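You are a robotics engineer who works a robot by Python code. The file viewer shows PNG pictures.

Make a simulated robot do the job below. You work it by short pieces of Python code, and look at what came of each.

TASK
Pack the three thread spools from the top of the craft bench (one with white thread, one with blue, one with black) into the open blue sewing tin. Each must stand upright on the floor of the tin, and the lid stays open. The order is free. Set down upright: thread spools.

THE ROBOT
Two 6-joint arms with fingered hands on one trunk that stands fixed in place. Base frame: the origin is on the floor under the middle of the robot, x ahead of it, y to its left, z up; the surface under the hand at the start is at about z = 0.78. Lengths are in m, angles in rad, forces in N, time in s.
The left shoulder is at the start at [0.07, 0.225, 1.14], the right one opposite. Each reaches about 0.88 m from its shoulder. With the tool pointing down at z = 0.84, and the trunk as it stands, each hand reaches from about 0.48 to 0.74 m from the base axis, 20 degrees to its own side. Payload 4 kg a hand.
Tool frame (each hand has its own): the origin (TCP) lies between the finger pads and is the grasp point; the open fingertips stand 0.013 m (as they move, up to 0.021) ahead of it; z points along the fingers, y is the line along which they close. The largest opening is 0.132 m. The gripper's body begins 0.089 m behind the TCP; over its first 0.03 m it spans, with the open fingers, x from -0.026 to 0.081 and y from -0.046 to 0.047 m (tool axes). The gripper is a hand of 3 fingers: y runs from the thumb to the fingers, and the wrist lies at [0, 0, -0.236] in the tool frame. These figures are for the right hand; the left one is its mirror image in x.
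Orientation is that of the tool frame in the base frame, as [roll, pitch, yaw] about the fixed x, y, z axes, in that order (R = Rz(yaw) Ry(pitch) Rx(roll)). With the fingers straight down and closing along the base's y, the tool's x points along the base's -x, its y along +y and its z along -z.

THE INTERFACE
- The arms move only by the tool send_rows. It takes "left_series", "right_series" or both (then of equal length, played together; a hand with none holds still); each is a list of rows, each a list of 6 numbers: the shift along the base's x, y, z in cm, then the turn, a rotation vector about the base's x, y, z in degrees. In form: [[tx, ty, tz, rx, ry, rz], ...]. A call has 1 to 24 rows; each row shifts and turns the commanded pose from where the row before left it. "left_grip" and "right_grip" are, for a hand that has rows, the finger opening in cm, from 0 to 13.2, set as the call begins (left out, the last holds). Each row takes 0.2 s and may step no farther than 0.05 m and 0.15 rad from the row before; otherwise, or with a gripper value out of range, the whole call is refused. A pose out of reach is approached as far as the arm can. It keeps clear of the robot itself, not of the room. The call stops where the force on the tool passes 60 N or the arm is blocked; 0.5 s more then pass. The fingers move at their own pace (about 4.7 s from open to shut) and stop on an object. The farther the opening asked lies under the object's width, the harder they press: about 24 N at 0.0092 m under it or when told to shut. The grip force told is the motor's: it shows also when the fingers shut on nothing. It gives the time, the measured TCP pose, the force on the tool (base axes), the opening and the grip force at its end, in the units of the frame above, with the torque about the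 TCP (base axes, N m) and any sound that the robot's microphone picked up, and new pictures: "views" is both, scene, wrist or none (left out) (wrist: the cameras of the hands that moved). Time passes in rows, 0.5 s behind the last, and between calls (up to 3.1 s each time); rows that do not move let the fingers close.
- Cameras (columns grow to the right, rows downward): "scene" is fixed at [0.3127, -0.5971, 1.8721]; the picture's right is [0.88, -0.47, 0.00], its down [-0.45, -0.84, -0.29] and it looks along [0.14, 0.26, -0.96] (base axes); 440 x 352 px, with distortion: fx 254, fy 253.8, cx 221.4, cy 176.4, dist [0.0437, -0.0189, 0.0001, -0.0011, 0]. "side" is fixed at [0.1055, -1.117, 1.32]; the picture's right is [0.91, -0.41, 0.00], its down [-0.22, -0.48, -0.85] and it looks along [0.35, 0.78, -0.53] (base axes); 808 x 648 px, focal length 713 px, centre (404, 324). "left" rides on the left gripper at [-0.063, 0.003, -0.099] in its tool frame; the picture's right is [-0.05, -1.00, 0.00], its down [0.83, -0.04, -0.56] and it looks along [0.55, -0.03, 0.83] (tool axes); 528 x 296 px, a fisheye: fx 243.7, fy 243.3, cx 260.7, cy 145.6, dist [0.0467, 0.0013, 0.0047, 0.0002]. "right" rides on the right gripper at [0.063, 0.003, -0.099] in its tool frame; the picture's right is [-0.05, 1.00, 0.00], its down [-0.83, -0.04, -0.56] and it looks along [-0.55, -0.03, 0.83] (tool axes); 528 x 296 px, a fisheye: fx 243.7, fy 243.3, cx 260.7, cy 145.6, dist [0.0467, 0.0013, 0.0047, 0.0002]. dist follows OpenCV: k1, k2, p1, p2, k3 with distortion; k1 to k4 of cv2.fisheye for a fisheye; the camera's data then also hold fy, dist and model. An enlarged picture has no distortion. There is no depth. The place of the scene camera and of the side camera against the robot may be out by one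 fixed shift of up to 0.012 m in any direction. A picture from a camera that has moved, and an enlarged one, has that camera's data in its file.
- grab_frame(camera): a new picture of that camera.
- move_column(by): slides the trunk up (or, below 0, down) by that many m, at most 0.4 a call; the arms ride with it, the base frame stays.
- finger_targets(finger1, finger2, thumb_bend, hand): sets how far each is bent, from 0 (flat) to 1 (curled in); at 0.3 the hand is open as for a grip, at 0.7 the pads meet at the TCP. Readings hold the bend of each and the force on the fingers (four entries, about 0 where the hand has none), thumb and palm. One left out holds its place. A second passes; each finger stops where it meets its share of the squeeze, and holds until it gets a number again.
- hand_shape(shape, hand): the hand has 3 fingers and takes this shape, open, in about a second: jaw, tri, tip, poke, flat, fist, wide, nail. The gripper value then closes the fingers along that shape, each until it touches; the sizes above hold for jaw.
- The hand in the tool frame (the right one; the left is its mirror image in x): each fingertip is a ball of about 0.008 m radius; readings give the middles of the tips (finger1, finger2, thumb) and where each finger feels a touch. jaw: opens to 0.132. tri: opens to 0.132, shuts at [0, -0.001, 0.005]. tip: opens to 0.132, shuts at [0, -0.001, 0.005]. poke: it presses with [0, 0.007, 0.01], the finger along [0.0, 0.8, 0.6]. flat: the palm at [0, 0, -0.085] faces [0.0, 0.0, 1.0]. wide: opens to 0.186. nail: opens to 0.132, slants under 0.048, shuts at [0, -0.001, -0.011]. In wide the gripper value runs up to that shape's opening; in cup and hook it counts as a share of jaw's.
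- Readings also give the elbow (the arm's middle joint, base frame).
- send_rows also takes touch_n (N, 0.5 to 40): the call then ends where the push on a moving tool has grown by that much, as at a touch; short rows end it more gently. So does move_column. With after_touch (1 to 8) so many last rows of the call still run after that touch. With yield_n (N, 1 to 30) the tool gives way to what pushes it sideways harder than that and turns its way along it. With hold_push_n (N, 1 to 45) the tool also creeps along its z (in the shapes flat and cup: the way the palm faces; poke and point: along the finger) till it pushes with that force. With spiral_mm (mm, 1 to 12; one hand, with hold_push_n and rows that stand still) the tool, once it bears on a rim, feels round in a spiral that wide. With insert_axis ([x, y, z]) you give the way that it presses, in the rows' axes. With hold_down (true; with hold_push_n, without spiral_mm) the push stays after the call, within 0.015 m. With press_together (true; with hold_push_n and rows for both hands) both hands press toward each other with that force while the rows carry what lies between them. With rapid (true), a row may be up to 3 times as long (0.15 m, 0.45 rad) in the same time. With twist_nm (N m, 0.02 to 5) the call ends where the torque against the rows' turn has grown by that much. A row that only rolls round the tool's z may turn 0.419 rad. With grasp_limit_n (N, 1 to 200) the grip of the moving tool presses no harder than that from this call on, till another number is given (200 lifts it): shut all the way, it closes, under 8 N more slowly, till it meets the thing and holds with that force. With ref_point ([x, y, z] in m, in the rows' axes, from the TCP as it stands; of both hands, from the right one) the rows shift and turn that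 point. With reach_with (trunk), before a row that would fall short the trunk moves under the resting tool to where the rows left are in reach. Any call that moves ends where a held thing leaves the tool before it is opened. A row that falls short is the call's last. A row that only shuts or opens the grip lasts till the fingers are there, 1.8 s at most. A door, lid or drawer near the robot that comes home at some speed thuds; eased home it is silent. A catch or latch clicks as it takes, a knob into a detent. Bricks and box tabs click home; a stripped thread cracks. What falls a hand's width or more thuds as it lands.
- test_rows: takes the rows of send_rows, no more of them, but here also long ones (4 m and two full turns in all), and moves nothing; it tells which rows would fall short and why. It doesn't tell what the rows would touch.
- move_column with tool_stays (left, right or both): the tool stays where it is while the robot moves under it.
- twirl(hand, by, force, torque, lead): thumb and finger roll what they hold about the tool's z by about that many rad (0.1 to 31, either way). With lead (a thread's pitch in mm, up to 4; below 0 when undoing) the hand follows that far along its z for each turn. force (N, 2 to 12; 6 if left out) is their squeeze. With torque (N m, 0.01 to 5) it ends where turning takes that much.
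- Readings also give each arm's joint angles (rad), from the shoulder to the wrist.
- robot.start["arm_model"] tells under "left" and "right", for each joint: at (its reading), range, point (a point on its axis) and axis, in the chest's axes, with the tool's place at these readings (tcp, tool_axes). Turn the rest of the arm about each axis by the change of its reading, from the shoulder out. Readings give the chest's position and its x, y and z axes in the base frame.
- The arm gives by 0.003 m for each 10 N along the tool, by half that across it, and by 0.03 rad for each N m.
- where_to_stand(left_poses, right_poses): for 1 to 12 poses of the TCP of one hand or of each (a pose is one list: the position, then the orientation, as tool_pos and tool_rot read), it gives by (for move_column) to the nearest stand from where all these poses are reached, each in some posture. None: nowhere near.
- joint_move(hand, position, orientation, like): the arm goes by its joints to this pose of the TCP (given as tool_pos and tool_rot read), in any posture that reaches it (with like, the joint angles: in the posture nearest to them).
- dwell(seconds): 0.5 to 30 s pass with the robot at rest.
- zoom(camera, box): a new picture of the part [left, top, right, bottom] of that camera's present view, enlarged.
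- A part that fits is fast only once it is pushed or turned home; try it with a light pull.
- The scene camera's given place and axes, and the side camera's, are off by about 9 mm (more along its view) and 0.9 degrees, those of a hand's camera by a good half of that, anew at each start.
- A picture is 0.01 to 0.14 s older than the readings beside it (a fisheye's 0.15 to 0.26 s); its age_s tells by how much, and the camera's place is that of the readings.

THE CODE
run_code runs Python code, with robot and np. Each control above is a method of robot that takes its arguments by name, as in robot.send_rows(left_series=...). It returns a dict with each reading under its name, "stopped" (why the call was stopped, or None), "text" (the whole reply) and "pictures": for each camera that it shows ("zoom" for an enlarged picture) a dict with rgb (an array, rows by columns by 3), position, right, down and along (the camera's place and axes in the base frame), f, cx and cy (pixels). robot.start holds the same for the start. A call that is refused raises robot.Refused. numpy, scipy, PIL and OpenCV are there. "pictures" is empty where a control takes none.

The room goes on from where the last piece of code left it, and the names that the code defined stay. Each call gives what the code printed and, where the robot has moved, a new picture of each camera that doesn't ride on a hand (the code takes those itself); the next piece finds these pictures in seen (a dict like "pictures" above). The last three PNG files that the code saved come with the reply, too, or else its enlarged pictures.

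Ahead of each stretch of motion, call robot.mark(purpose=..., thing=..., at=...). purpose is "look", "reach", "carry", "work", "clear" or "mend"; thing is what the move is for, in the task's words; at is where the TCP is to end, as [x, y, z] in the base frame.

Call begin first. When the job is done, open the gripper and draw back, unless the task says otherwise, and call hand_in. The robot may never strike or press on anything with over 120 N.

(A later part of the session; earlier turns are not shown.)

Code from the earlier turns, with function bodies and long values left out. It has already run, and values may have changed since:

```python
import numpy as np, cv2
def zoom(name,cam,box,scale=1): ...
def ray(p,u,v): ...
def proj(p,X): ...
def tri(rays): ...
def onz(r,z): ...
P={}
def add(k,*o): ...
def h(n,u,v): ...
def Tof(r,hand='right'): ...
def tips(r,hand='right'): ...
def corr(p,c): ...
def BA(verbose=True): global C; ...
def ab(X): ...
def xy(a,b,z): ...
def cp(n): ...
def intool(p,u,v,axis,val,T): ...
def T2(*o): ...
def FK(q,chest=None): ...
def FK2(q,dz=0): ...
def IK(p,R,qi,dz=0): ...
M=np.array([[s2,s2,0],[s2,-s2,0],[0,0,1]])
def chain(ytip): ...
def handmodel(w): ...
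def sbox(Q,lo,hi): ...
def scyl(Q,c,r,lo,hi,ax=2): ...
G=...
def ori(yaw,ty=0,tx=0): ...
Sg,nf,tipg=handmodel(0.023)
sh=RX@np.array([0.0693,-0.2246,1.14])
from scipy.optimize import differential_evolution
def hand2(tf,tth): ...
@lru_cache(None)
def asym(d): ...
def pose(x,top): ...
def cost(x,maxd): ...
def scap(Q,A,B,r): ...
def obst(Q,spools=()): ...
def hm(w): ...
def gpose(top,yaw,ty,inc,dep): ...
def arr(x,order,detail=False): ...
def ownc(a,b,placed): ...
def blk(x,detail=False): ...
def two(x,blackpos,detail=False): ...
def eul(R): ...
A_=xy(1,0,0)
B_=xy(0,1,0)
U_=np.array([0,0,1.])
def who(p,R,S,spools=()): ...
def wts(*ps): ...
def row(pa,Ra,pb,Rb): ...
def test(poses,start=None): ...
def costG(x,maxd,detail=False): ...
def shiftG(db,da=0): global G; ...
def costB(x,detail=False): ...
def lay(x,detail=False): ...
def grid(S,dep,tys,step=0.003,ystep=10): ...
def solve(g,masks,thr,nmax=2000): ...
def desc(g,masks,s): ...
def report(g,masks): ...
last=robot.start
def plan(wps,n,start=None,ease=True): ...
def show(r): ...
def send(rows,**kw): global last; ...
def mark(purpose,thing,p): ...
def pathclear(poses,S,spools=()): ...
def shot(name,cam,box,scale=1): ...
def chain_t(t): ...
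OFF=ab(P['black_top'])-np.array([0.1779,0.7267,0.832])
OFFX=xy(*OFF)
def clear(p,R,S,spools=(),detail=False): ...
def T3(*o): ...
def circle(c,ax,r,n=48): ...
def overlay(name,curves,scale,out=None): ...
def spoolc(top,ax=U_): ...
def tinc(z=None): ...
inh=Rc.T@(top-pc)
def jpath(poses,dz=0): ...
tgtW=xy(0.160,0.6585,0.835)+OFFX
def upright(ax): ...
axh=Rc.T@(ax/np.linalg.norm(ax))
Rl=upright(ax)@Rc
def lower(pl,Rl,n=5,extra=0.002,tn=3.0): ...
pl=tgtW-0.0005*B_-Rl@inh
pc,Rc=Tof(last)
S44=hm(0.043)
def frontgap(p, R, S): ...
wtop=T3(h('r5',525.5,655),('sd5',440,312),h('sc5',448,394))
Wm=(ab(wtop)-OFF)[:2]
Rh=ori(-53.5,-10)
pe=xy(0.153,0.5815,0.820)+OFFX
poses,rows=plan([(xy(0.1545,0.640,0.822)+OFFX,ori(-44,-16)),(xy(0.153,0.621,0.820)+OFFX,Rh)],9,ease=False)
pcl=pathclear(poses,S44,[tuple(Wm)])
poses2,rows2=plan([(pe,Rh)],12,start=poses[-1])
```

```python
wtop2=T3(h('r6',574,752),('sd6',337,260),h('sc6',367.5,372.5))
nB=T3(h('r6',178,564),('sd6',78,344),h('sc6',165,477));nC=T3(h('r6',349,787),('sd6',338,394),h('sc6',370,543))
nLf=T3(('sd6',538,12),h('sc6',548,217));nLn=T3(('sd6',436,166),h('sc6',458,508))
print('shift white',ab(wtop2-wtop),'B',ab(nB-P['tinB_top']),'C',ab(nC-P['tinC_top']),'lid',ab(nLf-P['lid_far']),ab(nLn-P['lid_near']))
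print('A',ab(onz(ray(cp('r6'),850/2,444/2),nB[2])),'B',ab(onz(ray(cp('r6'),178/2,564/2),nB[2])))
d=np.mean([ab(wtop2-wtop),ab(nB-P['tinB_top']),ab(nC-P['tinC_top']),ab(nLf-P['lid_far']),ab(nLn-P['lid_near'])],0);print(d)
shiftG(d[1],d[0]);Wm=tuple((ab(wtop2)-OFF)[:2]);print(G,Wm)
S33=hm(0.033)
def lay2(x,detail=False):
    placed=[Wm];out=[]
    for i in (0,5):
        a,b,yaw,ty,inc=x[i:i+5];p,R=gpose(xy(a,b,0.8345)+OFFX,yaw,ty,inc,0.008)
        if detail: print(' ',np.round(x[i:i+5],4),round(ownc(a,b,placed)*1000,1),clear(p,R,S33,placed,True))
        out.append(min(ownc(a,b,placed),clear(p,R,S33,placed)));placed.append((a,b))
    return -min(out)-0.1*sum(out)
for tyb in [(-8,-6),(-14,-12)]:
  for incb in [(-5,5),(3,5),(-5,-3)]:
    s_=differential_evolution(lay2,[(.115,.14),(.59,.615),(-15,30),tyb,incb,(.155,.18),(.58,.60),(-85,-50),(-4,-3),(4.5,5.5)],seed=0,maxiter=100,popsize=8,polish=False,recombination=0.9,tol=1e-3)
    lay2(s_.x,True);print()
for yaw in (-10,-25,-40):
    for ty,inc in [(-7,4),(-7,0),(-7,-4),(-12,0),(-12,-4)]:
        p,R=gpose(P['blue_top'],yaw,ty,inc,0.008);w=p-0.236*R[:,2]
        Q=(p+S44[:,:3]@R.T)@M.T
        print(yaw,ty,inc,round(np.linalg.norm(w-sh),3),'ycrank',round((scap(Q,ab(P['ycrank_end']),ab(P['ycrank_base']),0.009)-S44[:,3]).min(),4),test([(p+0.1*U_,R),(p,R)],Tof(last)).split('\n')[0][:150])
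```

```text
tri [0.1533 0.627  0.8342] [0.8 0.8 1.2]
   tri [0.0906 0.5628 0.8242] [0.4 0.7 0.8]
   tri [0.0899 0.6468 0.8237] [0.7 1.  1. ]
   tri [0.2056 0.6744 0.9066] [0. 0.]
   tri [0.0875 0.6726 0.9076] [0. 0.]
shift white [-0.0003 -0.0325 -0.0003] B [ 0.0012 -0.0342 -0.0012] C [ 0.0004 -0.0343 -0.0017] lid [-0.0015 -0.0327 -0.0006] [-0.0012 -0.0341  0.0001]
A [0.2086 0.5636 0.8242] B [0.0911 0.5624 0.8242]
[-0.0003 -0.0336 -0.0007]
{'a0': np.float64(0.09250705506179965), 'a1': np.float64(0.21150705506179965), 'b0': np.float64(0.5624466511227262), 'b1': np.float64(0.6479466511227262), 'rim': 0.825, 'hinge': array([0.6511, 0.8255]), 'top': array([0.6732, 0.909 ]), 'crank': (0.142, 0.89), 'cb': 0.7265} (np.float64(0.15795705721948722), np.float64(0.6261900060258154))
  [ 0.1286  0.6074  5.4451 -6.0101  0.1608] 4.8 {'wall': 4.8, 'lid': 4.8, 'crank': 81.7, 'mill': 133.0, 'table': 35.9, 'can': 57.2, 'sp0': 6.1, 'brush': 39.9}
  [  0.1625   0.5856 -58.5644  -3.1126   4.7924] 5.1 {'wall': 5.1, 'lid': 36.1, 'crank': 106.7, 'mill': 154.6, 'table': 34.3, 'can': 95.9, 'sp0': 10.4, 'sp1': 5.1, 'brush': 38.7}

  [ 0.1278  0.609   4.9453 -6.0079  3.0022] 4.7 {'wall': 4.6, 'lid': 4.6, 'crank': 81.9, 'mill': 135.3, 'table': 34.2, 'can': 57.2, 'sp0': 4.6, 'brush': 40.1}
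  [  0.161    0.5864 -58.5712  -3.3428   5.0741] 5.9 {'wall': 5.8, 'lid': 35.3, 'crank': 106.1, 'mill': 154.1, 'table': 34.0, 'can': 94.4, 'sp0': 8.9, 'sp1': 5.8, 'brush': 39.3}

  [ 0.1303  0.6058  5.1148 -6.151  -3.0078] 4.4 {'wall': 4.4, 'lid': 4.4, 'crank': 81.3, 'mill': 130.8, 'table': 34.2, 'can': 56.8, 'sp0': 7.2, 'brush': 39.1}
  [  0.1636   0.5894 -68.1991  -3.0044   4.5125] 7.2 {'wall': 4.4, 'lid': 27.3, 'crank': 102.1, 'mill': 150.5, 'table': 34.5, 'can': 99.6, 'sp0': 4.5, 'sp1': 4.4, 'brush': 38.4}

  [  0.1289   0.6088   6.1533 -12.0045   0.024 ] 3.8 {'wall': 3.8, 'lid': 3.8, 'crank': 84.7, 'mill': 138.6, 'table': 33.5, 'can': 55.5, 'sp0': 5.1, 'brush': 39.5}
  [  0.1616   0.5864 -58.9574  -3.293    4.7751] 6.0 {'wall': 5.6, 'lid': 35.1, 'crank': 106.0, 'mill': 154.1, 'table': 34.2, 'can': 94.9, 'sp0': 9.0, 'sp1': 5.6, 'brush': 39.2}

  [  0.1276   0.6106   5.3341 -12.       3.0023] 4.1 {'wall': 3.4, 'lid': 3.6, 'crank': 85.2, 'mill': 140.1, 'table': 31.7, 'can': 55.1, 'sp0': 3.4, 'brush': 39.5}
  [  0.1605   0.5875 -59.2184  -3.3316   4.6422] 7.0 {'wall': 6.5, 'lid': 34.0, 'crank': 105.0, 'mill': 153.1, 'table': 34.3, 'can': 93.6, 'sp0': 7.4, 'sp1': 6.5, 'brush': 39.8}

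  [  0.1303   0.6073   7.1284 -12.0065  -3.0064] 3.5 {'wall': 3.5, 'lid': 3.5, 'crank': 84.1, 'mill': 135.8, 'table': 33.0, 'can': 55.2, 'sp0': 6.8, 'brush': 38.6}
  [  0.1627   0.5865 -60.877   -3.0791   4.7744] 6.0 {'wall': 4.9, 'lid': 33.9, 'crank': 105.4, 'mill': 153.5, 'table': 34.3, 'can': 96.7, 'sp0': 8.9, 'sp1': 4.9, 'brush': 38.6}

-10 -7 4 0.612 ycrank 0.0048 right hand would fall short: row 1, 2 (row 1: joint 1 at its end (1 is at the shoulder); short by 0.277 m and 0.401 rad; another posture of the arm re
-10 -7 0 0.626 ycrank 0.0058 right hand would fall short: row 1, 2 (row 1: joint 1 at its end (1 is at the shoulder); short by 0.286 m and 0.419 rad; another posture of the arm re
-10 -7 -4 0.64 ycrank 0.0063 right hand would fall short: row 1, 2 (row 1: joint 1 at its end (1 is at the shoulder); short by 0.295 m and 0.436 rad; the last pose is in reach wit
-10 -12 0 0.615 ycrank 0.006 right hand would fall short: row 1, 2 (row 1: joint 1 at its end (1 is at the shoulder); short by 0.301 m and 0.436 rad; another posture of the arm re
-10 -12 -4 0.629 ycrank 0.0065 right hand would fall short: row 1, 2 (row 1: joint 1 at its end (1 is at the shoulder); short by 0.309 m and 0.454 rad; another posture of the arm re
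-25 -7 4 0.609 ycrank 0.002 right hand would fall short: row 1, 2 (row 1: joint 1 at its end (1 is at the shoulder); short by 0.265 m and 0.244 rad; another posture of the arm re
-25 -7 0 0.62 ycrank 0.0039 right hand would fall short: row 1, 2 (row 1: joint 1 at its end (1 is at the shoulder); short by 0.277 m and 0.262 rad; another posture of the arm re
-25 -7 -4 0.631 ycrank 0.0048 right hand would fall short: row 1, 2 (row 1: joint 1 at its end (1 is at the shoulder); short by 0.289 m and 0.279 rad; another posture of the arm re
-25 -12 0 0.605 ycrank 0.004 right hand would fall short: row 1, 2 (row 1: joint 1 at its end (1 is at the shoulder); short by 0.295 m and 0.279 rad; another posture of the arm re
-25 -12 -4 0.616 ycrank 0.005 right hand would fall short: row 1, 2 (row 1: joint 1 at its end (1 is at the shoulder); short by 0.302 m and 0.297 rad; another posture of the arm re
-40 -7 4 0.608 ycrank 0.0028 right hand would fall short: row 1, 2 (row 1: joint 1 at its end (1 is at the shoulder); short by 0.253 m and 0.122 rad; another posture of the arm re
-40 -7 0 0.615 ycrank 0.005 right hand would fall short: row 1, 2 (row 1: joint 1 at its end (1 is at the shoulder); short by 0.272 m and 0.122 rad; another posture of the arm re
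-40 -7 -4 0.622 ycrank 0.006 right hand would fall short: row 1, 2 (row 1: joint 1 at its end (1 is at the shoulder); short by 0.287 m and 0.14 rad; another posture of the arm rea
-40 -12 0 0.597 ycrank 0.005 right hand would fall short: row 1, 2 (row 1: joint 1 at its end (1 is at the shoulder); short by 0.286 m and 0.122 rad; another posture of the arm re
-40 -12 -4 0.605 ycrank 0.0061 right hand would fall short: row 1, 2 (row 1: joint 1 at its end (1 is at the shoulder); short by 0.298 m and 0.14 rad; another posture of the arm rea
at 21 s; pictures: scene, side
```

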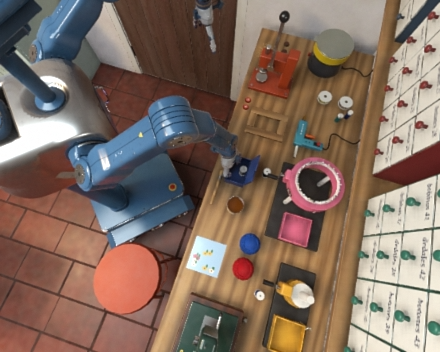

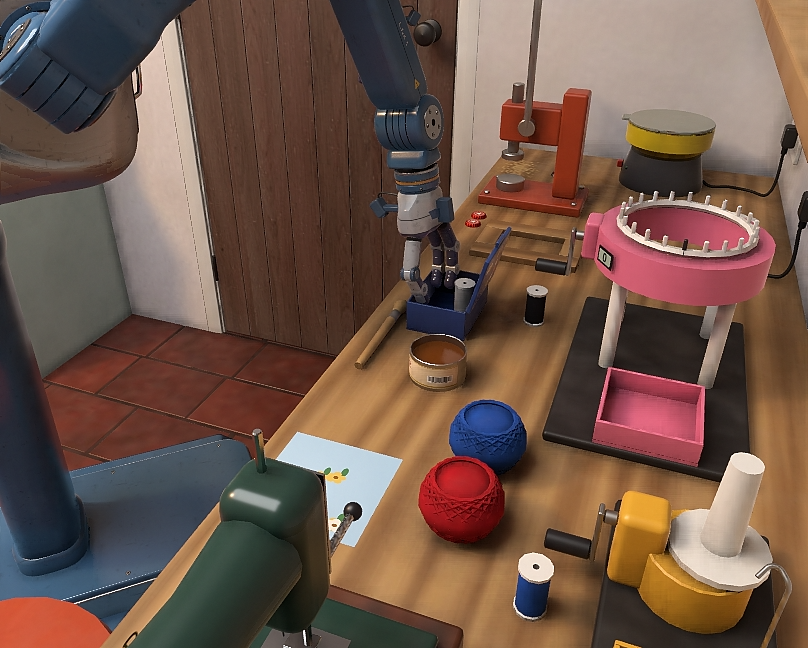

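```python
pc,Rc=Tof(last);print(last['trunk travel left (down, up)'],last['chest position'],last['chest axes'],FK2(last['right_joint angles'])[0],pc)
pb,Rb=gpose(P['blue_top'],-15,-10,2,0.008)
wps=[(pc+0.035*U_+0.003*B_,Rc),(xy(0.08,0.61,0.872),ori(-46,-10)),(xy(-0.1,0.725,0.885),ori(-30,-10)),(pb+0.058*U_+0.04*A_-0.015*B_,Rb),(pb+0.045*U_,Rb)]
poses,rows=plan(wps,18)
jpath(poses+[(pb,Rb)])
print(robot.test_rows(right_series=rows+[[0,0,-4.5,0,0,0]])['text'])
p2=corr(robot.start['pictures']['scene'],C['scene']);p1=corr(robot.start['pictures']['side'],C['side'])
for a,b in [((487,416),(442,109)),((462,477),(404,250))]:
    X,e=tri([ray(p1,*a),ray(cp('sc_y'),b[0]/2,b[1]/2)]);print('yarn top',ab(X),e)
```

```text
[-0.673, 0.167] [0.0216, 0.0002, 1.1395] [[0.9998, 0.0, -0.0193], [0.0, 1.0, 0.0002], [0.0193, -0.0002, 0.9998]] [ 0.5166 -0.3045  0.8207] [ 0.5169 -0.3044  0.8201]
    [0.151 0.581 0.827] [ 2.36  0.2   0.    1.94 -0.79 -0.37 -0.05] 0.0
    [0.151 0.583 0.845] [ 2.41  0.2   0.    1.94 -0.74 -0.41 -0.1 ] 0.0
    [0.147 0.585 0.859] [ 2.46  0.23  0.    1.96 -0.74 -0.44 -0.12] 0.0
    [0.115 0.596 0.868] [ 2.52  0.4   0.    2.   -0.97 -0.51 -0.09] 0.0
    [0.074 0.613 0.873] [ 2.6   0.65  0.    2.03 -1.23 -0.65 -0.12] 0.0
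    [0.041 0.632 0.876] [ 2.69  0.89  0.    2.02 -1.37 -0.81 -0.23] 0.0
    [0.008 0.654 0.88 ] [ 2.82  1.16  0.    1.98 -1.51 -1.03 -0.38] 0.0
    [-0.025  0.677  0.882] [ 2.97  1.4   0.    1.9  -1.62 -1.25 -0.56] 0.0042
    [-0.059  0.699  0.884] [ 2.97  1.41  0.    1.77 -1.58 -1.28 -0.75] 0.0147
    [-0.093  0.721  0.885] [ 2.97  1.43  0.    1.63 -1.54 -1.31 -0.95] 0.0221
    [-0.127  0.74   0.885] [ 2.97  1.45  0.    1.49 -1.49 -1.33 -1.16] 0.0268
    [-0.161  0.759  0.885] [ 2.97  1.46  0.    1.34 -1.46 -1.34 -1.39] 0.0281
    [-0.196  0.777  0.886] [ 2.97  1.48  0.    1.2  -1.42 -1.35 -1.61] 0.0262
    [-0.232  0.794  0.886] [ 2.97  1.49  0.    1.07 -1.39 -1.34 -1.8 ] 0.0215
    [-0.264  0.808  0.886] [ 2.97  1.51  0.    0.95 -1.37 -1.33 -1.94] 0.0149
    [-0.287  0.817  0.881] [ 2.97  1.52  0.    0.88 -1.36 -1.31 -2.02] 0.009
    [-0.302  0.822  0.875] [ 2.97  1.54  0.    0.84 -1.36 -1.3  -2.06] 0.005
    [-0.306  0.824  0.873] [ 2.97  1.55  0.    0.82 -1.36 -1.29 -2.08] 0.0036
    [-0.306  0.824  0.828] [ 2.97  1.63  0.    0.84 -1.43 -1.22 -2.07] 0.0006
right hand would fall short: row 10, 11, 12, 13, 14, 15, 16, 17 (row 10: joint 1 at its end (1 is at the shoulder); short by 0.042 m and 0.052 rad; another posture of the arm reaches the last pose; with reach_with the robot looks for a place from which the rows are in reach)
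right fingertips at the last pose, as now bent (base frame): [[0.363, -0.769, 0.82], [0.386, -0.775, 0.824], [0.359, -0.831, 0.825]]
yarn top [-0.137   0.7367  0.8433] [np.float64(0.0003680172149500859), np.float64(0.0003680172149501503)]
yarn top [-0.235   0.7377  0.8443] [np.float64(0.00035133063650738994), np.float64(0.0003513306365073138)]
at 21 s; pictures: scene, side
```

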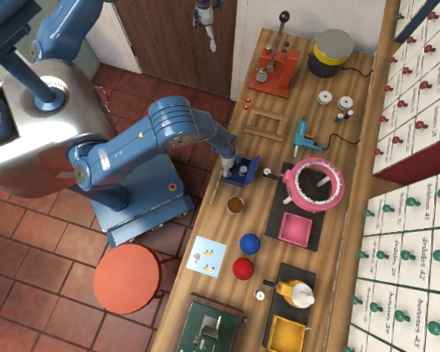

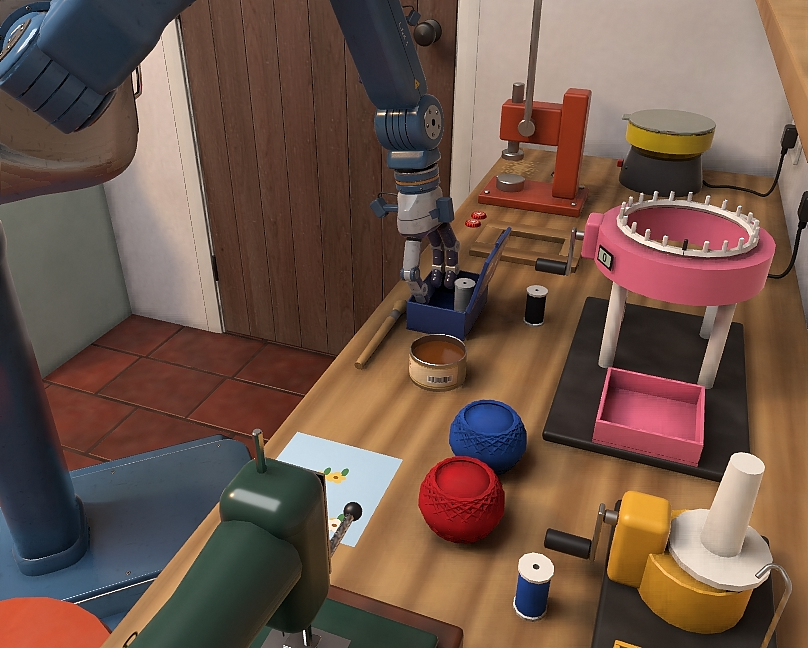

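```python
def jsum(poses,dz):
    q=np.array(last['right_joint angles']);out=[]
    for p,R in poses:
        q,e=IK(p,R,q,dz);out.append([q[0],np.linalg.norm(p-0.236*R[:,2]-sh-dz*np.array([0.039,0,1])),e,q[6]])
    return np.array(out)
def blueway(pb,Rb,zz=0.888):
    return [(xy(0.05,0.635,zz),ori(-30,-5,2)),(xy(-0.05,0.75,zz),ori(-22,-3,3)),(xy(-0.17,0.805,zz),ori(-18,-3,3)),(pb+0.058*U_+0.03*A_-0.004*B_,Rb),(pb+0.04*U_,Rb),(pb,Rb)]
for dz in (0,0.04,0.06):
    for yaw,ty,inc in [(-15,-5,5),(-15,-8,4),(-15,-10,3),(-40,-9,1),(-40,-10,0)]:
        pb,Rb=gpose(P['blue_top'],yaw,ty,inc,0.008)
        poses,rows=plan(blueway(pb,Rb),20,start=(pc+0.04*U_,Rc));o=jsum(poses,dz)
        print(dz,yaw,ty,inc,'q1',np.round(o[[6,8,10,12,14,16,17,18,19],0],2),'dmax',o[:,1].max().round(3),'err',o[:,2].max().round(4))
```

```text
0 -15 -5 5 q1 [2.66 2.63 2.59 2.62 2.79 2.68 2.54 2.42 2.38] dmax 0.613 err 0.0
0 -15 -8 4 q1 [2.66 2.63 2.59 2.62 2.97 2.97 2.92 2.97 2.97] dmax 0.608 err 0.0051
0 -15 -10 3 q1 [2.66 2.63 2.59 2.62 2.97 2.97 2.93 2.87 2.84] dmax 0.606 err 0.0086
0 -40 -9 1 q1 [2.67 2.62 2.59 2.63 2.97 2.97 2.95 2.97 2.97] dmax 0.606 err 0.006
0 -40 -10 0 q1 [2.67 2.62 2.59 2.63 2.97 2.97 2.94 2.88 2.85] dmax 0.604 err 0.0087
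0.04 -15 -5 5 q1 [2.55 2.52 2.47 2.49 2.61 2.41 2.25 2.12 2.07] dmax 0.618 err 0.0
0.04 -15 -8 4 q1 [2.55 2.52 2.47 2.49 2.78 2.97 2.97 2.97 2.97] dmax 0.614 err 0.0068
0.04 -15 -10 3 q1 [2.55 2.52 2.47 2.49 2.96 2.85 2.97 2.97 2.97] dmax 0.612 err 0.0059
0.04 -40 -9 1 q1 [2.55 2.51 2.47 2.49 2.86 2.97 2.97 2.97 2.97] dmax 0.612 err 0.0059
0.04 -40 -10 0 q1 [2.55 2.51 2.47 2.49 2.96 2.86 2.97 2.97 2.97] dmax 0.61 err 0.006
0.06 -15 -5 5 q1 [2.49 2.46 2.41 2.41 2.5  2.25 2.09 1.96 1.92] dmax 0.622 err 0.0
0.06 -15 -8 4 q1 [2.49 2.46 2.41 2.41 2.62 2.97 2.97 2.97 2.97] dmax 0.618 err 0.0097
0.06 -15 -10 3 q1 [2.49 2.46 2.4  2.41 2.76 2.97 2.97 2.97 2.97] dmax 0.616 err 0.0067
0.06 -40 -9 1 q1 [2.49 2.45 2.41 2.41 2.67 2.97 2.97 2.97 2.97] dmax 0.615 err 0.0088
0.06 -40 -10 0 q1 [2.49 2.45 2.41 2.41 2.8  2.96 2.97 2.97 2.97] dmax 0.614 err 0.0065
at 21 s; pictures: none, as the robot has not moved
```

```python
for yaw,ty,inc in [(-15,-5,5),(-10,-3,6),(0,-2,6),(5,-1,6.5),(-15,-4,6)]:
    pb,Rb=gpose(P['blue_top'],yaw,ty,inc,0.008)
    poses,rows=plan([(pc+0.035*U_+0.003*B_,Rc)]+blueway(pb,Rb,0.88),22);o=jsum(poses,0)
    q=np.array(last['right_joint angles'])
    for p,R in poses:q,e=IK(p,R,q)
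    Q=(pb+S44[:,:3]@Rb.T)@M.T
    print(yaw,ty,inc,'q1max',o[:,0].max().round(2),'dmax',o[:,1].max().round(3),'q',np.round(q,2),'ycrank',round((scap(Q,ab(P['ycrank_end']),ab(P['ycrank_base']),0.009)-S44[:,3]).min(),4),robot.test_rows(right_series=rows)['text'].split('\n')[0])
    s_=differential_evolution(lay2,[(.115,.14),(.59,.615),(-15,30),(ty-.01,ty+.01),(inc-.01,inc+.01),(.155,.18),(.58,.60),(-85,-50),(-4,-3),(4.5,5.5)],seed=0,maxiter=80,popsize=8,polish=False,recombination=0.9,tol=1e-3)
    lay2(s_.x,True)
```

```text
-15 -5 5 q1max 2.85 dmax 0.613 q [ 2.38  1.34  0.    0.8  -0.88 -1.04 -2.13] ycrank 0.003 every row is in reach
  [ 0.1265  0.6098  5.3319 -5.0026  5.0001] 5.5 {'wall': 4.3, 'lid': 4.3, 'crank': 81.3, 'mill': 135.9, 'table': 33.4, 'can': 57.2, 'sp0': 4.3, 'brush': 40.1}
  [  0.1609   0.5867 -58.1872  -3.1764   4.5283] 6.2 {'wall': 6.2, 'lid': 35.3, 'crank': 105.6, 'mill': 153.7, 'table': 34.4, 'can': 93.7, 'sp0': 8.7, 'sp1': 6.2, 'brush': 39.6}
-10 -3 6 q1max 2.75 dmax 0.615 q [ 2.31  1.3   0.    0.78 -0.83 -1.05 -2.22] ycrank 0.0041 every row is in reach
  [ 0.1261  0.6097  5.4203 -2.994   5.9975] 5.8 {'wall': 4.4, 'lid': 4.4, 'crank': 80.1, 'mill': 134.8, 'table': 33.6, 'can': 57.9, 'sp0': 4.4, 'brush': 40.2}
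  [  0.1602   0.5874 -59.7637  -3.448    5.2452] 6.9 {'wall': 6.2, 'lid': 33.7, 'crank': 105.0, 'mill': 153.1, 'table': 33.9, 'can': 93.8, 'sp0': 7.0, 'sp1': 6.3, 'brush': 39.6}
0 -2 6 q1max 2.73 dmax 0.616 q [ 2.29  1.29  0.    0.77 -0.79 -1.05 -2.41] ycrank 0.008 every row is in reach
  [ 0.1262  0.6095  5.3127 -1.9939  5.993 ] 5.9 {'wall': 4.6, 'lid': 4.6, 'crank': 79.6, 'mill': 133.9, 'table': 34.1, 'can': 58.2, 'sp0': 4.6, 'brush': 40.3}
  [  0.1603   0.5871 -59.4874  -3.0848   5.2538] 6.7 {'wall': 6.1, 'lid': 34.0, 'crank': 104.6, 'mill': 152.7, 'table': 34.0, 'can': 93.9, 'sp0': 7.4, 'sp1': 6.1, 'brush': 39.6}
5 -1 6.5 q1max 2.72 dmax 0.615 q [ 2.29  1.29  0.    0.77 -0.8  -1.05 -2.48] ycrank 0.01 every row is in reach
  [ 0.126   0.6095  5.3441 -0.9947  6.4918] 6.1 {'wall': 4.6, 'lid': 4.6, 'crank': 79.0, 'mill': 133.5, 'table': 34.2, 'can': 58.5, 'sp0': 4.6, 'brush': 40.4}
  [  0.161    0.588  -60.9218  -3.1571   4.5608] 7.5 {'wall': 6.2, 'lid': 32.6, 'crank': 104.0, 'mill': 152.2, 'table': 34.4, 'can': 94.4, 'sp0': 6.6, 'sp1': 6.2, 'brush': 39.6}
-15 -4 6 q1max 2.79 dmax 0.612 q [ 2.36  1.32  0.    0.81 -0.88 -1.04 -2.11] ycrank 0.0026 every row is in reach
  [ 0.126   0.61    5.5186 -3.993   5.9986] 5.8 {'wall': 4.3, 'lid': 4.3, 'crank': 80.6, 'mill': 135.7, 'table': 33.2, 'can': 57.5, 'sp0': 4.3, 'brush': 40.1}
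  [  0.1607   0.5882 -60.7279  -3.1942   4.5099] 7.7 {'wall': 6.5, 'lid': 32.5, 'crank': 103.9, 'mill': 152.1, 'table': 34.4, 'can': 94.0, 'sp0': 6.4, 'sp1': 6.4, 'brush': 39.8}
at 21 s; pictures: scene, side
```

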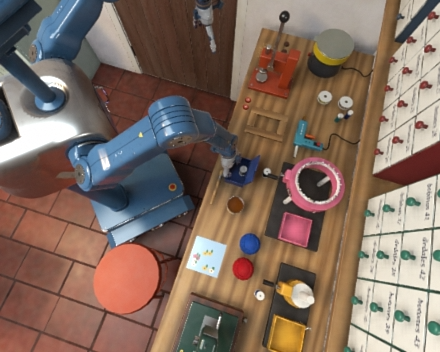

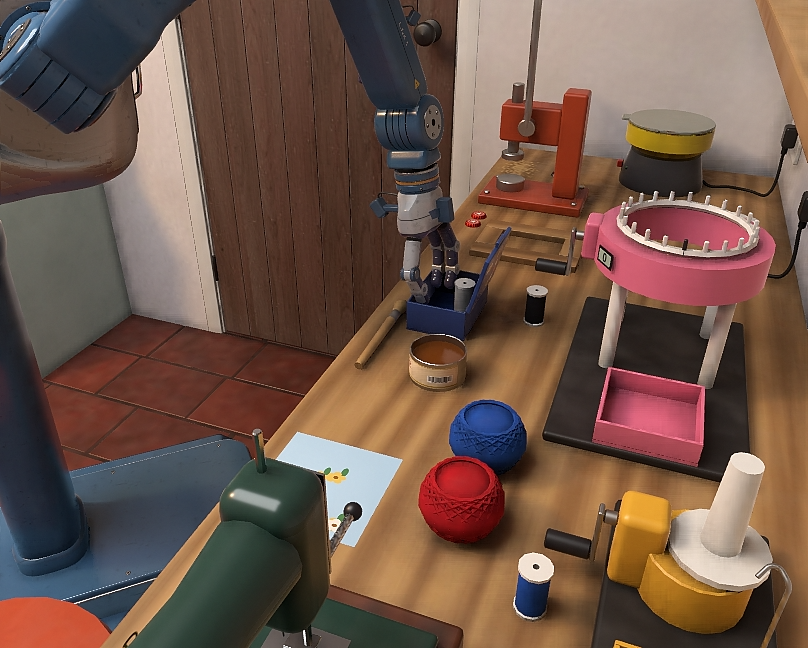

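```python
_obst2=obst
def obst(Q,spools=()):
    D=_obst2(Q,spools)
    D['winder']=np.minimum.reduce([scap(Q,ab(P['ycrank_end'])-OFF+[0,.005,0],ab(P['ycrank_base'])-OFF,0.009),sbox(Q,[-.258,.862,.808],[-.242,.882,.877]),sbox(Q,[-.273,.878,.78],[-.227,.925,.883]),scyl(Q,(-.25,.955),.05,.78,.885),scyl(Q,(-.25,.955),.025,.78,.955)])
    D['yarn']=np.minimum(np.linalg.norm(Q-[-.1324,.736,.812],axis=-1),np.linalg.norm(Q-[-.2304,.737,.812],axis=-1))-0.043
    D['sewing']=np.minimum.reduce([sbox(Q,[-.8,.63,.78],[-.415,.715,1.06]),np.linalg.norm(Q-[-.382,.697,.931],axis=-1)-.012,sbox(Q,[-.8,.56,.78],[-.355,.79,.84])])
    return D
pb,Rb=gpose(P['blue_top'],5,-1,6.5,0.008)
wps=[(pc+0.03*U_+0.003*B_,Rc),(xy(0.11,0.59,0.872),ori(-46,-8,0.5)),(xy(0.03,0.645,0.88),ori(-32,-5,2)),(xy(-0.06,0.75,0.882),ori(-16,-3,4)),(xy(-0.17,0.803,0.88),ori(-4,-1.5,5.5)),(pb+0.048*U_+0.03*A_-0.003*B_,Rb),(pb+0.038*U_,Rb)]
poses,rows=plan(wps,24)
Bm=tuple((ab(P['blue_top'])-OFF)[:2]);Km=tuple((ab(P['black_top'])-OFF)[:2])
dense,_=plan(wps,120,ease=False)
print(pathclear(dense[5:],S44,[Wm,Bm,Km]));print([np.round(ab(p),3) for p,R in poses[:5]]);o=jsum(poses,0);print(o.max(0))
t=robot.test_rows(right_series=rows)['text'];print(t)
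assert t.startswith('every row') and min(pathclear(dense[5:],S44,[Wm,Bm,Km]).values())>5
mark('reach','blue thread spool',pb)
send(rows)
print('target',pb+0.038*U_,eul(Rb))
shot('r7','right',[120,0,400,250],2);shot('sd7','side',[420,440,680,648]);shot('sc7','scene',[215,255,305,327],2);r7=last
```

```text
{'wall': 13.7, 'lid': 15.3, 'crank': 86.7, 'mill': 70.0, 'table': 55.5, 'can': 41.5, 'sp0': 16.0, 'sp1': 19.1, 'sp2': 104.4, 'brush': 52.3, 'winder': 11.6, 'yarn': 16.6, 'sewing': 58.1}
[array([0.151, 0.581, 0.824]), array([0.151, 0.582, 0.835]), array([0.15 , 0.584, 0.849]), array([0.14 , 0.585, 0.861]), array([0.116, 0.588, 0.871])]
[ 2.6883  0.612   0.     -0.0402]
every row is in reach
right fingertips at the last pose, as now bent (base frame): [[0.353, -0.772, 0.859], [0.377, -0.77, 0.859], [0.37, -0.831, 0.867]]
t 27.0 stopped None tcp [ 0.3667 -0.8006  0.867 ] ab [-0.3068  0.8254  0.867 ] rot [-3.043, 0.019, -3.05] F [0.1, 0.8, -0.1] w 0.0431 gf 0.0 ff [0.1, 0.0, 0.0, 0.0, 0.1, 0.0] 
  q [2.475, 1.318, 0.0, 0.771, -0.953, -1.175, -2.461] tips [[0.0122, 0.0294, 0.0052], [-0.012, 0.0297, 0.0053], [0.0, -0.0313, 0.0038]] bend [0.57, 0.57, 0.57]
  | right joints allow a turn about the tool's z of: [5.411, -0.524]
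target [ 0.3673 -0.7991  0.8668] [-3.0281  0.0173 -3.0524]
r7 {'position': array([ 0.301 , -0.7928,  0.9669]), 'right': array([-0.0388,  0.9947, -0.0955]), 'down': array([0.8152, 0.0867, 0.5727]), 'along': array([ 0.5779, -0.0556, -0.8141]), 'f': 367.5, 'cx': 265.4, 'cy': 308.8, 'age_s': 0.196} (528, 528, 3)
sd7 {'position': array([ 0.1055, -1.117 ,  1.32  ]), 'right': array([ 0.912 , -0.4102,  0.    ]), 'down': array([-0.2153, -0.4788, -0.8511]), 'along': array([ 0.3491,  0.7762, -0.525 ]), 'f': 2214.8, 'cx': -49.7, 'cy': -358.9, 'age_s': 0.082} (648, 808, 3)
sc7 {'position': array([ 0.3127, -0.5971,  1.8721]), 'right': array([ 0.8802, -0.4746,  0.    ]), 'down': array([-0.4537, -0.8414, -0.2937]), 'along': array([ 0.1394,  0.2586, -0.9559]), 'f': 1251.1, 'cx': 31.1, 'cy': -383.5, 'age_s': 0.076} (351, 440, 3)
at 27 s; pictures: scene, side, r7.png, sd7.png, sc7.png
```

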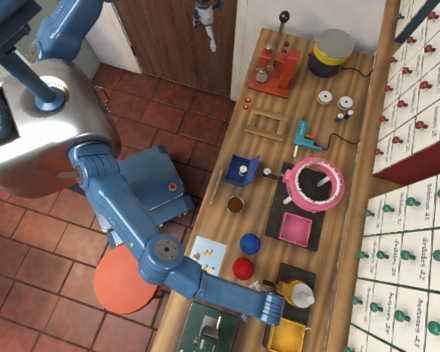

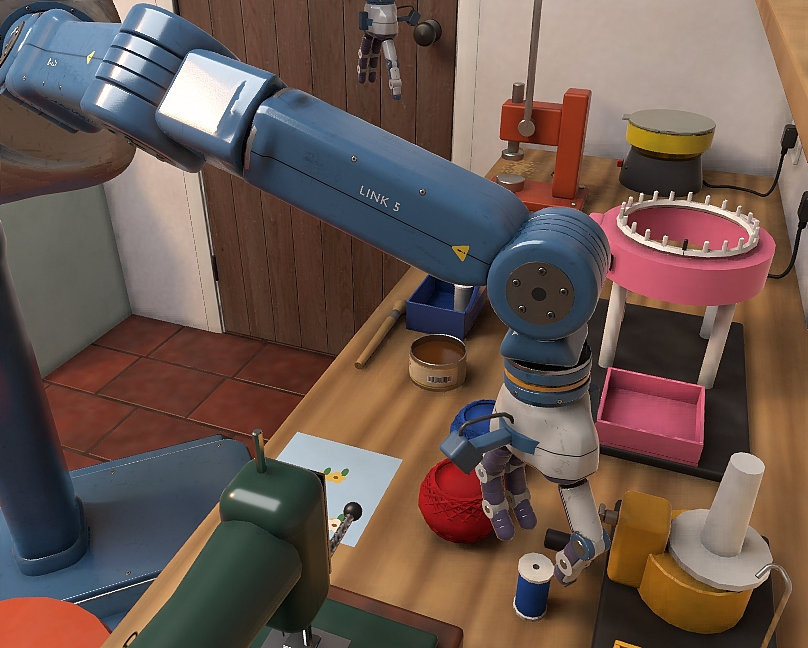

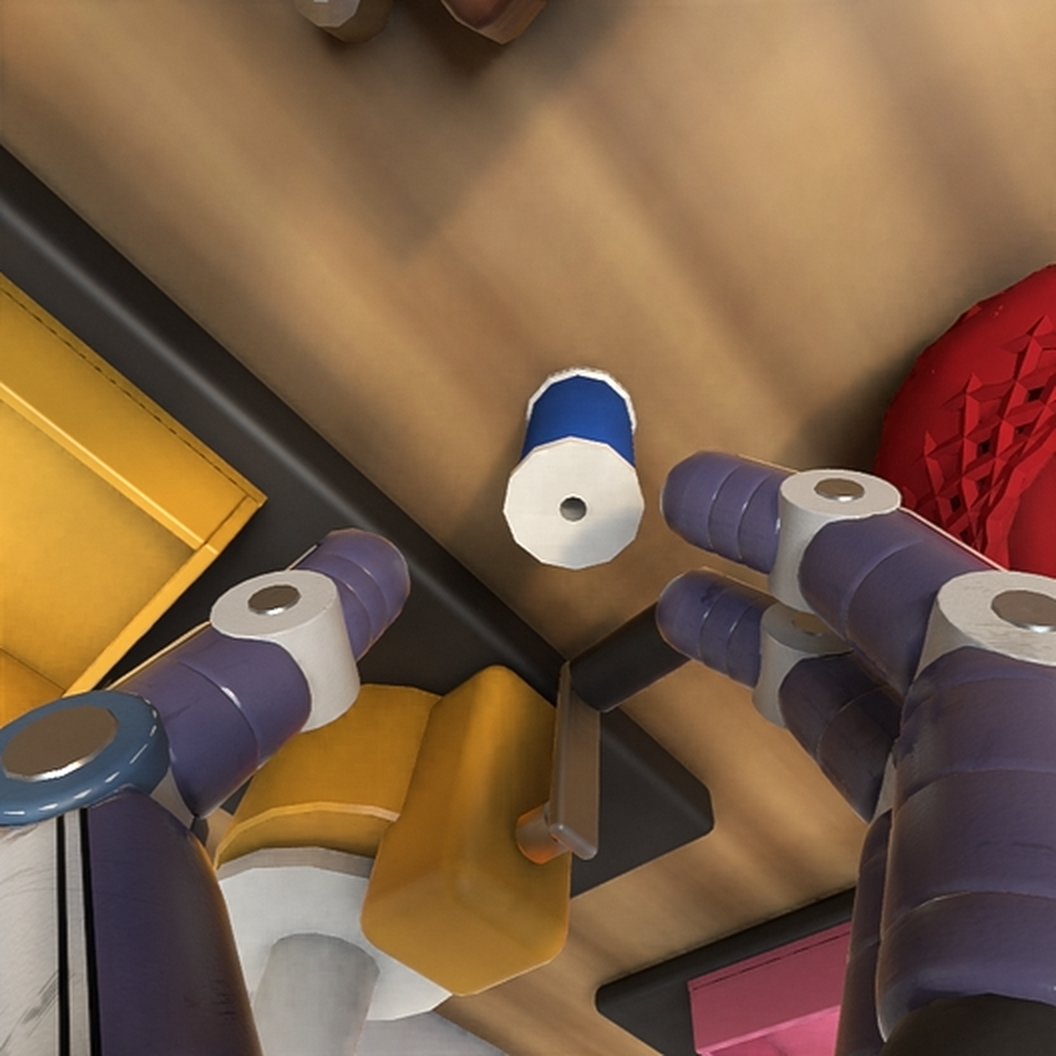

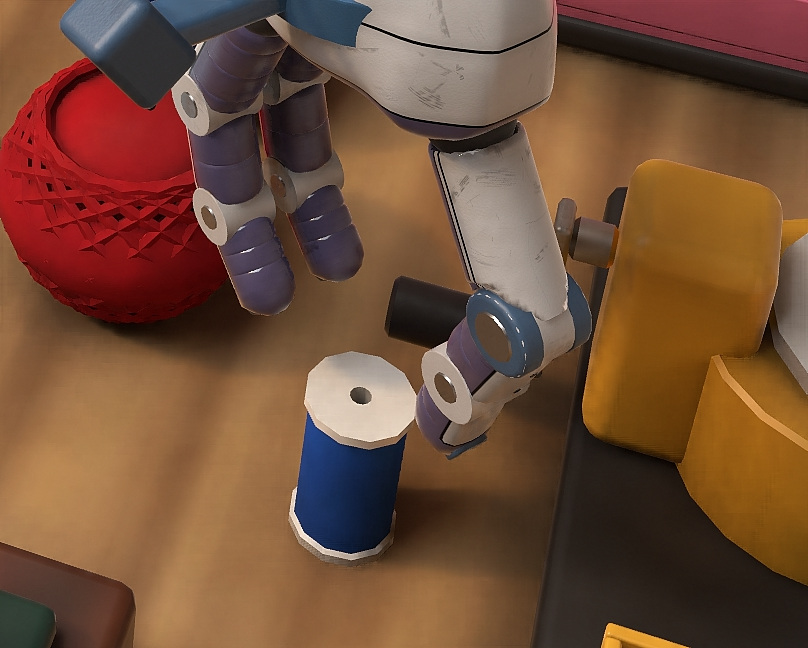

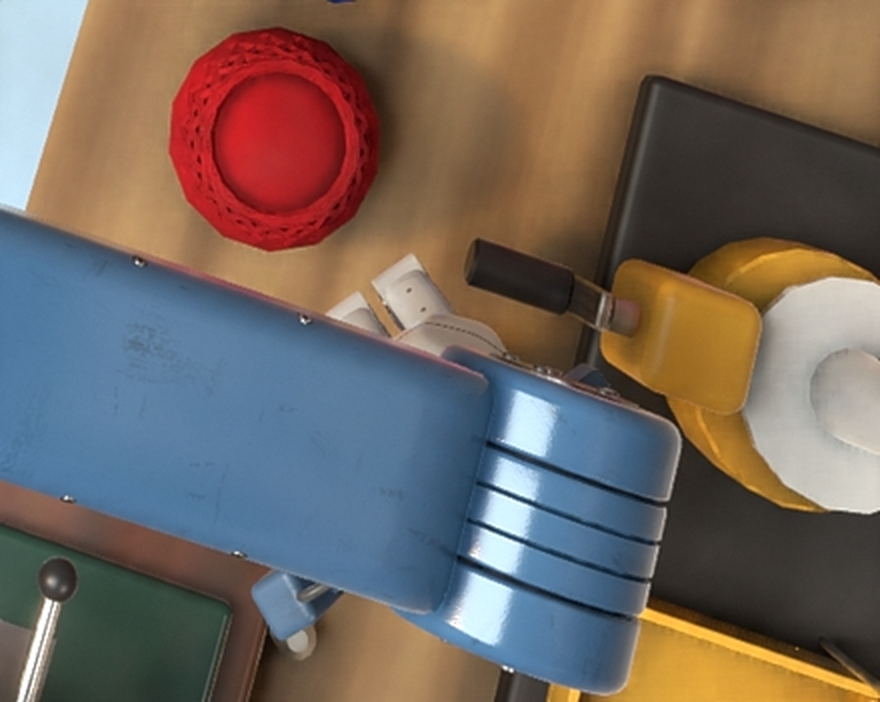

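```python
bt=T3(h('r7',573.5,508.5),('sd7',360.5,395.5));print(ab(P['blue_top']),ab(onz(ray(cp('r7'),573.5/2,508.5/2),0.8325)))
print([proj(cp('sd7'),t) for t in tips(last)],[proj(cp('r7'),t)*2 for t in tips(last)])
print(T2(('sd_blue',332,293),h('r7',573.5,508.5),h('sc_blue',387.5,449)))
```

```text
tri [-0.2996  0.8237  0.8285] [0.3 0.3]
[-0.3044  0.8238  0.8331] [-0.3008  0.8225  0.8325]
[array([270.8795, 284.4625]), array([341.4404, 249.2912]), array([456.7881, 406.4168])] [array([698.9743, 497.9041]), array([691.8461, 616.1144]), array([355.2975, 584.4039])]
(array([-0.3033,  0.8231,  0.8336]), array([0.001 , 0.0023, 0.0015]))
at 27 s; pictures: none, as the robot has not moved
```

```python
p=cp('r1');k=((P['white_top']-p['position'])@p['along'])*141.5/(2*p['f']);print('apparent dia',k)
p=cp('r7');o,d=ray(p,573.5/2,508.5/2);X=o+d*(k*2*p['f']/142)/(d@p['along']);print(ab(X))
bt=onz((o,d),float(np.clip((X[2]+0.8315)/2,0.829,0.833)));print(ab(bt))
pb,Rb=gpose(bt,5,-1,6.5,0.008)
poses,rows=plan([(pb+0.024*U_,Rb),(pb,Rb)],7)
send(rows,touch_n=6)
print('target',pb,eul(Rb))
pc,Rc=Tof(last)
shot('r8a','right',[160,40,360,240],2)
if last['stopped'] is None and np.linalg.norm(pc-pb)<0.0025:
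    send([[0,0,0,0,0,0]],right_grip=0,grasp_limit_n=8)
shot('r8','right',[160,40,360,240],2);shot('sd8','side',[460,500,645,648])
```

```text
apparent dia 0.02990279833963465
[-0.3014  0.8219  0.834 ]
[-0.3009  0.8224  0.8328]
t 29.2 stopped None tcp [ 0.3678 -0.7951  0.8288] ab [-0.3021  0.8223  0.8288] rot [-3.031, 0.011, -3.055] F [1.0, -0.2, 0.1] w 0.0431 gf 0.1 ff [0.0, 0.0, 0.0, 0.0, 0.1, 0.1] 
  q [2.313, 1.293, 0.0, 0.796, -0.838, -1.056, -2.457] tips [[0.0122, 0.0294, 0.0052], [-0.012, 0.0297, 0.0053], [0.0, -0.0313, 0.0038]] bend [0.57, 0.57, 0.57]
  | right joints allow a turn about the tool's z of: [5.411, -0.524]
target [ 0.3688 -0.7957  0.8284] [-3.0281  0.0173 -3.0524]
r8a {'position': array([ 0.3048, -0.7872,  0.9277]), 'right': array([-0.0336,  0.9936, -0.1079]), 'down': array([0.82  , 0.0891, 0.5654]), 'along': array([ 0.5714, -0.0695, -0.8177]), 'f': 576.8, 'cx': 265.9, 'cy': 280.1, 'age_s': 0.189} (528, 528, 3)
t 30.9 stopped None tcp [ 0.3679 -0.795   0.829 ] ab [-0.302   0.8223  0.829 ] rot [-3.031, 0.012, -3.053] F [-0.1, 0.1, 1.2] w 0.0222 gf 5.4 ff [2.2, 3.5, 0.1, 0.1, 5.4, 0.0] 
  q [2.314, 1.293, 0.0, 0.796, -0.84, -1.056, -2.457] tips [[0.0122, 0.0195, 0.0053], [-0.0114, 0.0216, 0.0055], [0.0004, -0.0186, 0.0043]] bend [0.63, 0.62, 0.64]
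  | right_touch: [[0.0071, 0.0149, 0.0041], [-0.0107, 0.0158, 0.006], [-0.0015, -0.0126, 0.0048]]
  | right joints allow a turn about the tool's z of: [5.411, -0.524]
r8 {'position': array([ 0.305 , -0.7872,  0.928 ]), 'right': array([-0.0336,  0.9936, -0.1079]), 'down': array([0.8198, 0.0892, 0.5657]), 'along': array([ 0.5717, -0.0694, -0.8175]), 'f': 576.8, 'cx': 265.9, 'cy': 280.1, 'age_s': 0.174} (528, 528, 3)
sd8 {'position': array([ 0.1055, -1.117 ,  1.32  ]), 'right': array([ 0.912 , -0.4102,  0.    ]), 'down': array([-0.2153, -0.4788, -0.8511]), 'along': array([ 0.3491,  0.7762, -0.525 ]), 'f': 3112.7, 'cx': -244.6, 'cy': -767.1, 'age_s': 0.06} (648, 808, 3)
at 31 s; pictures: scene, side, r8a.png, r8.png, sd8.png
```

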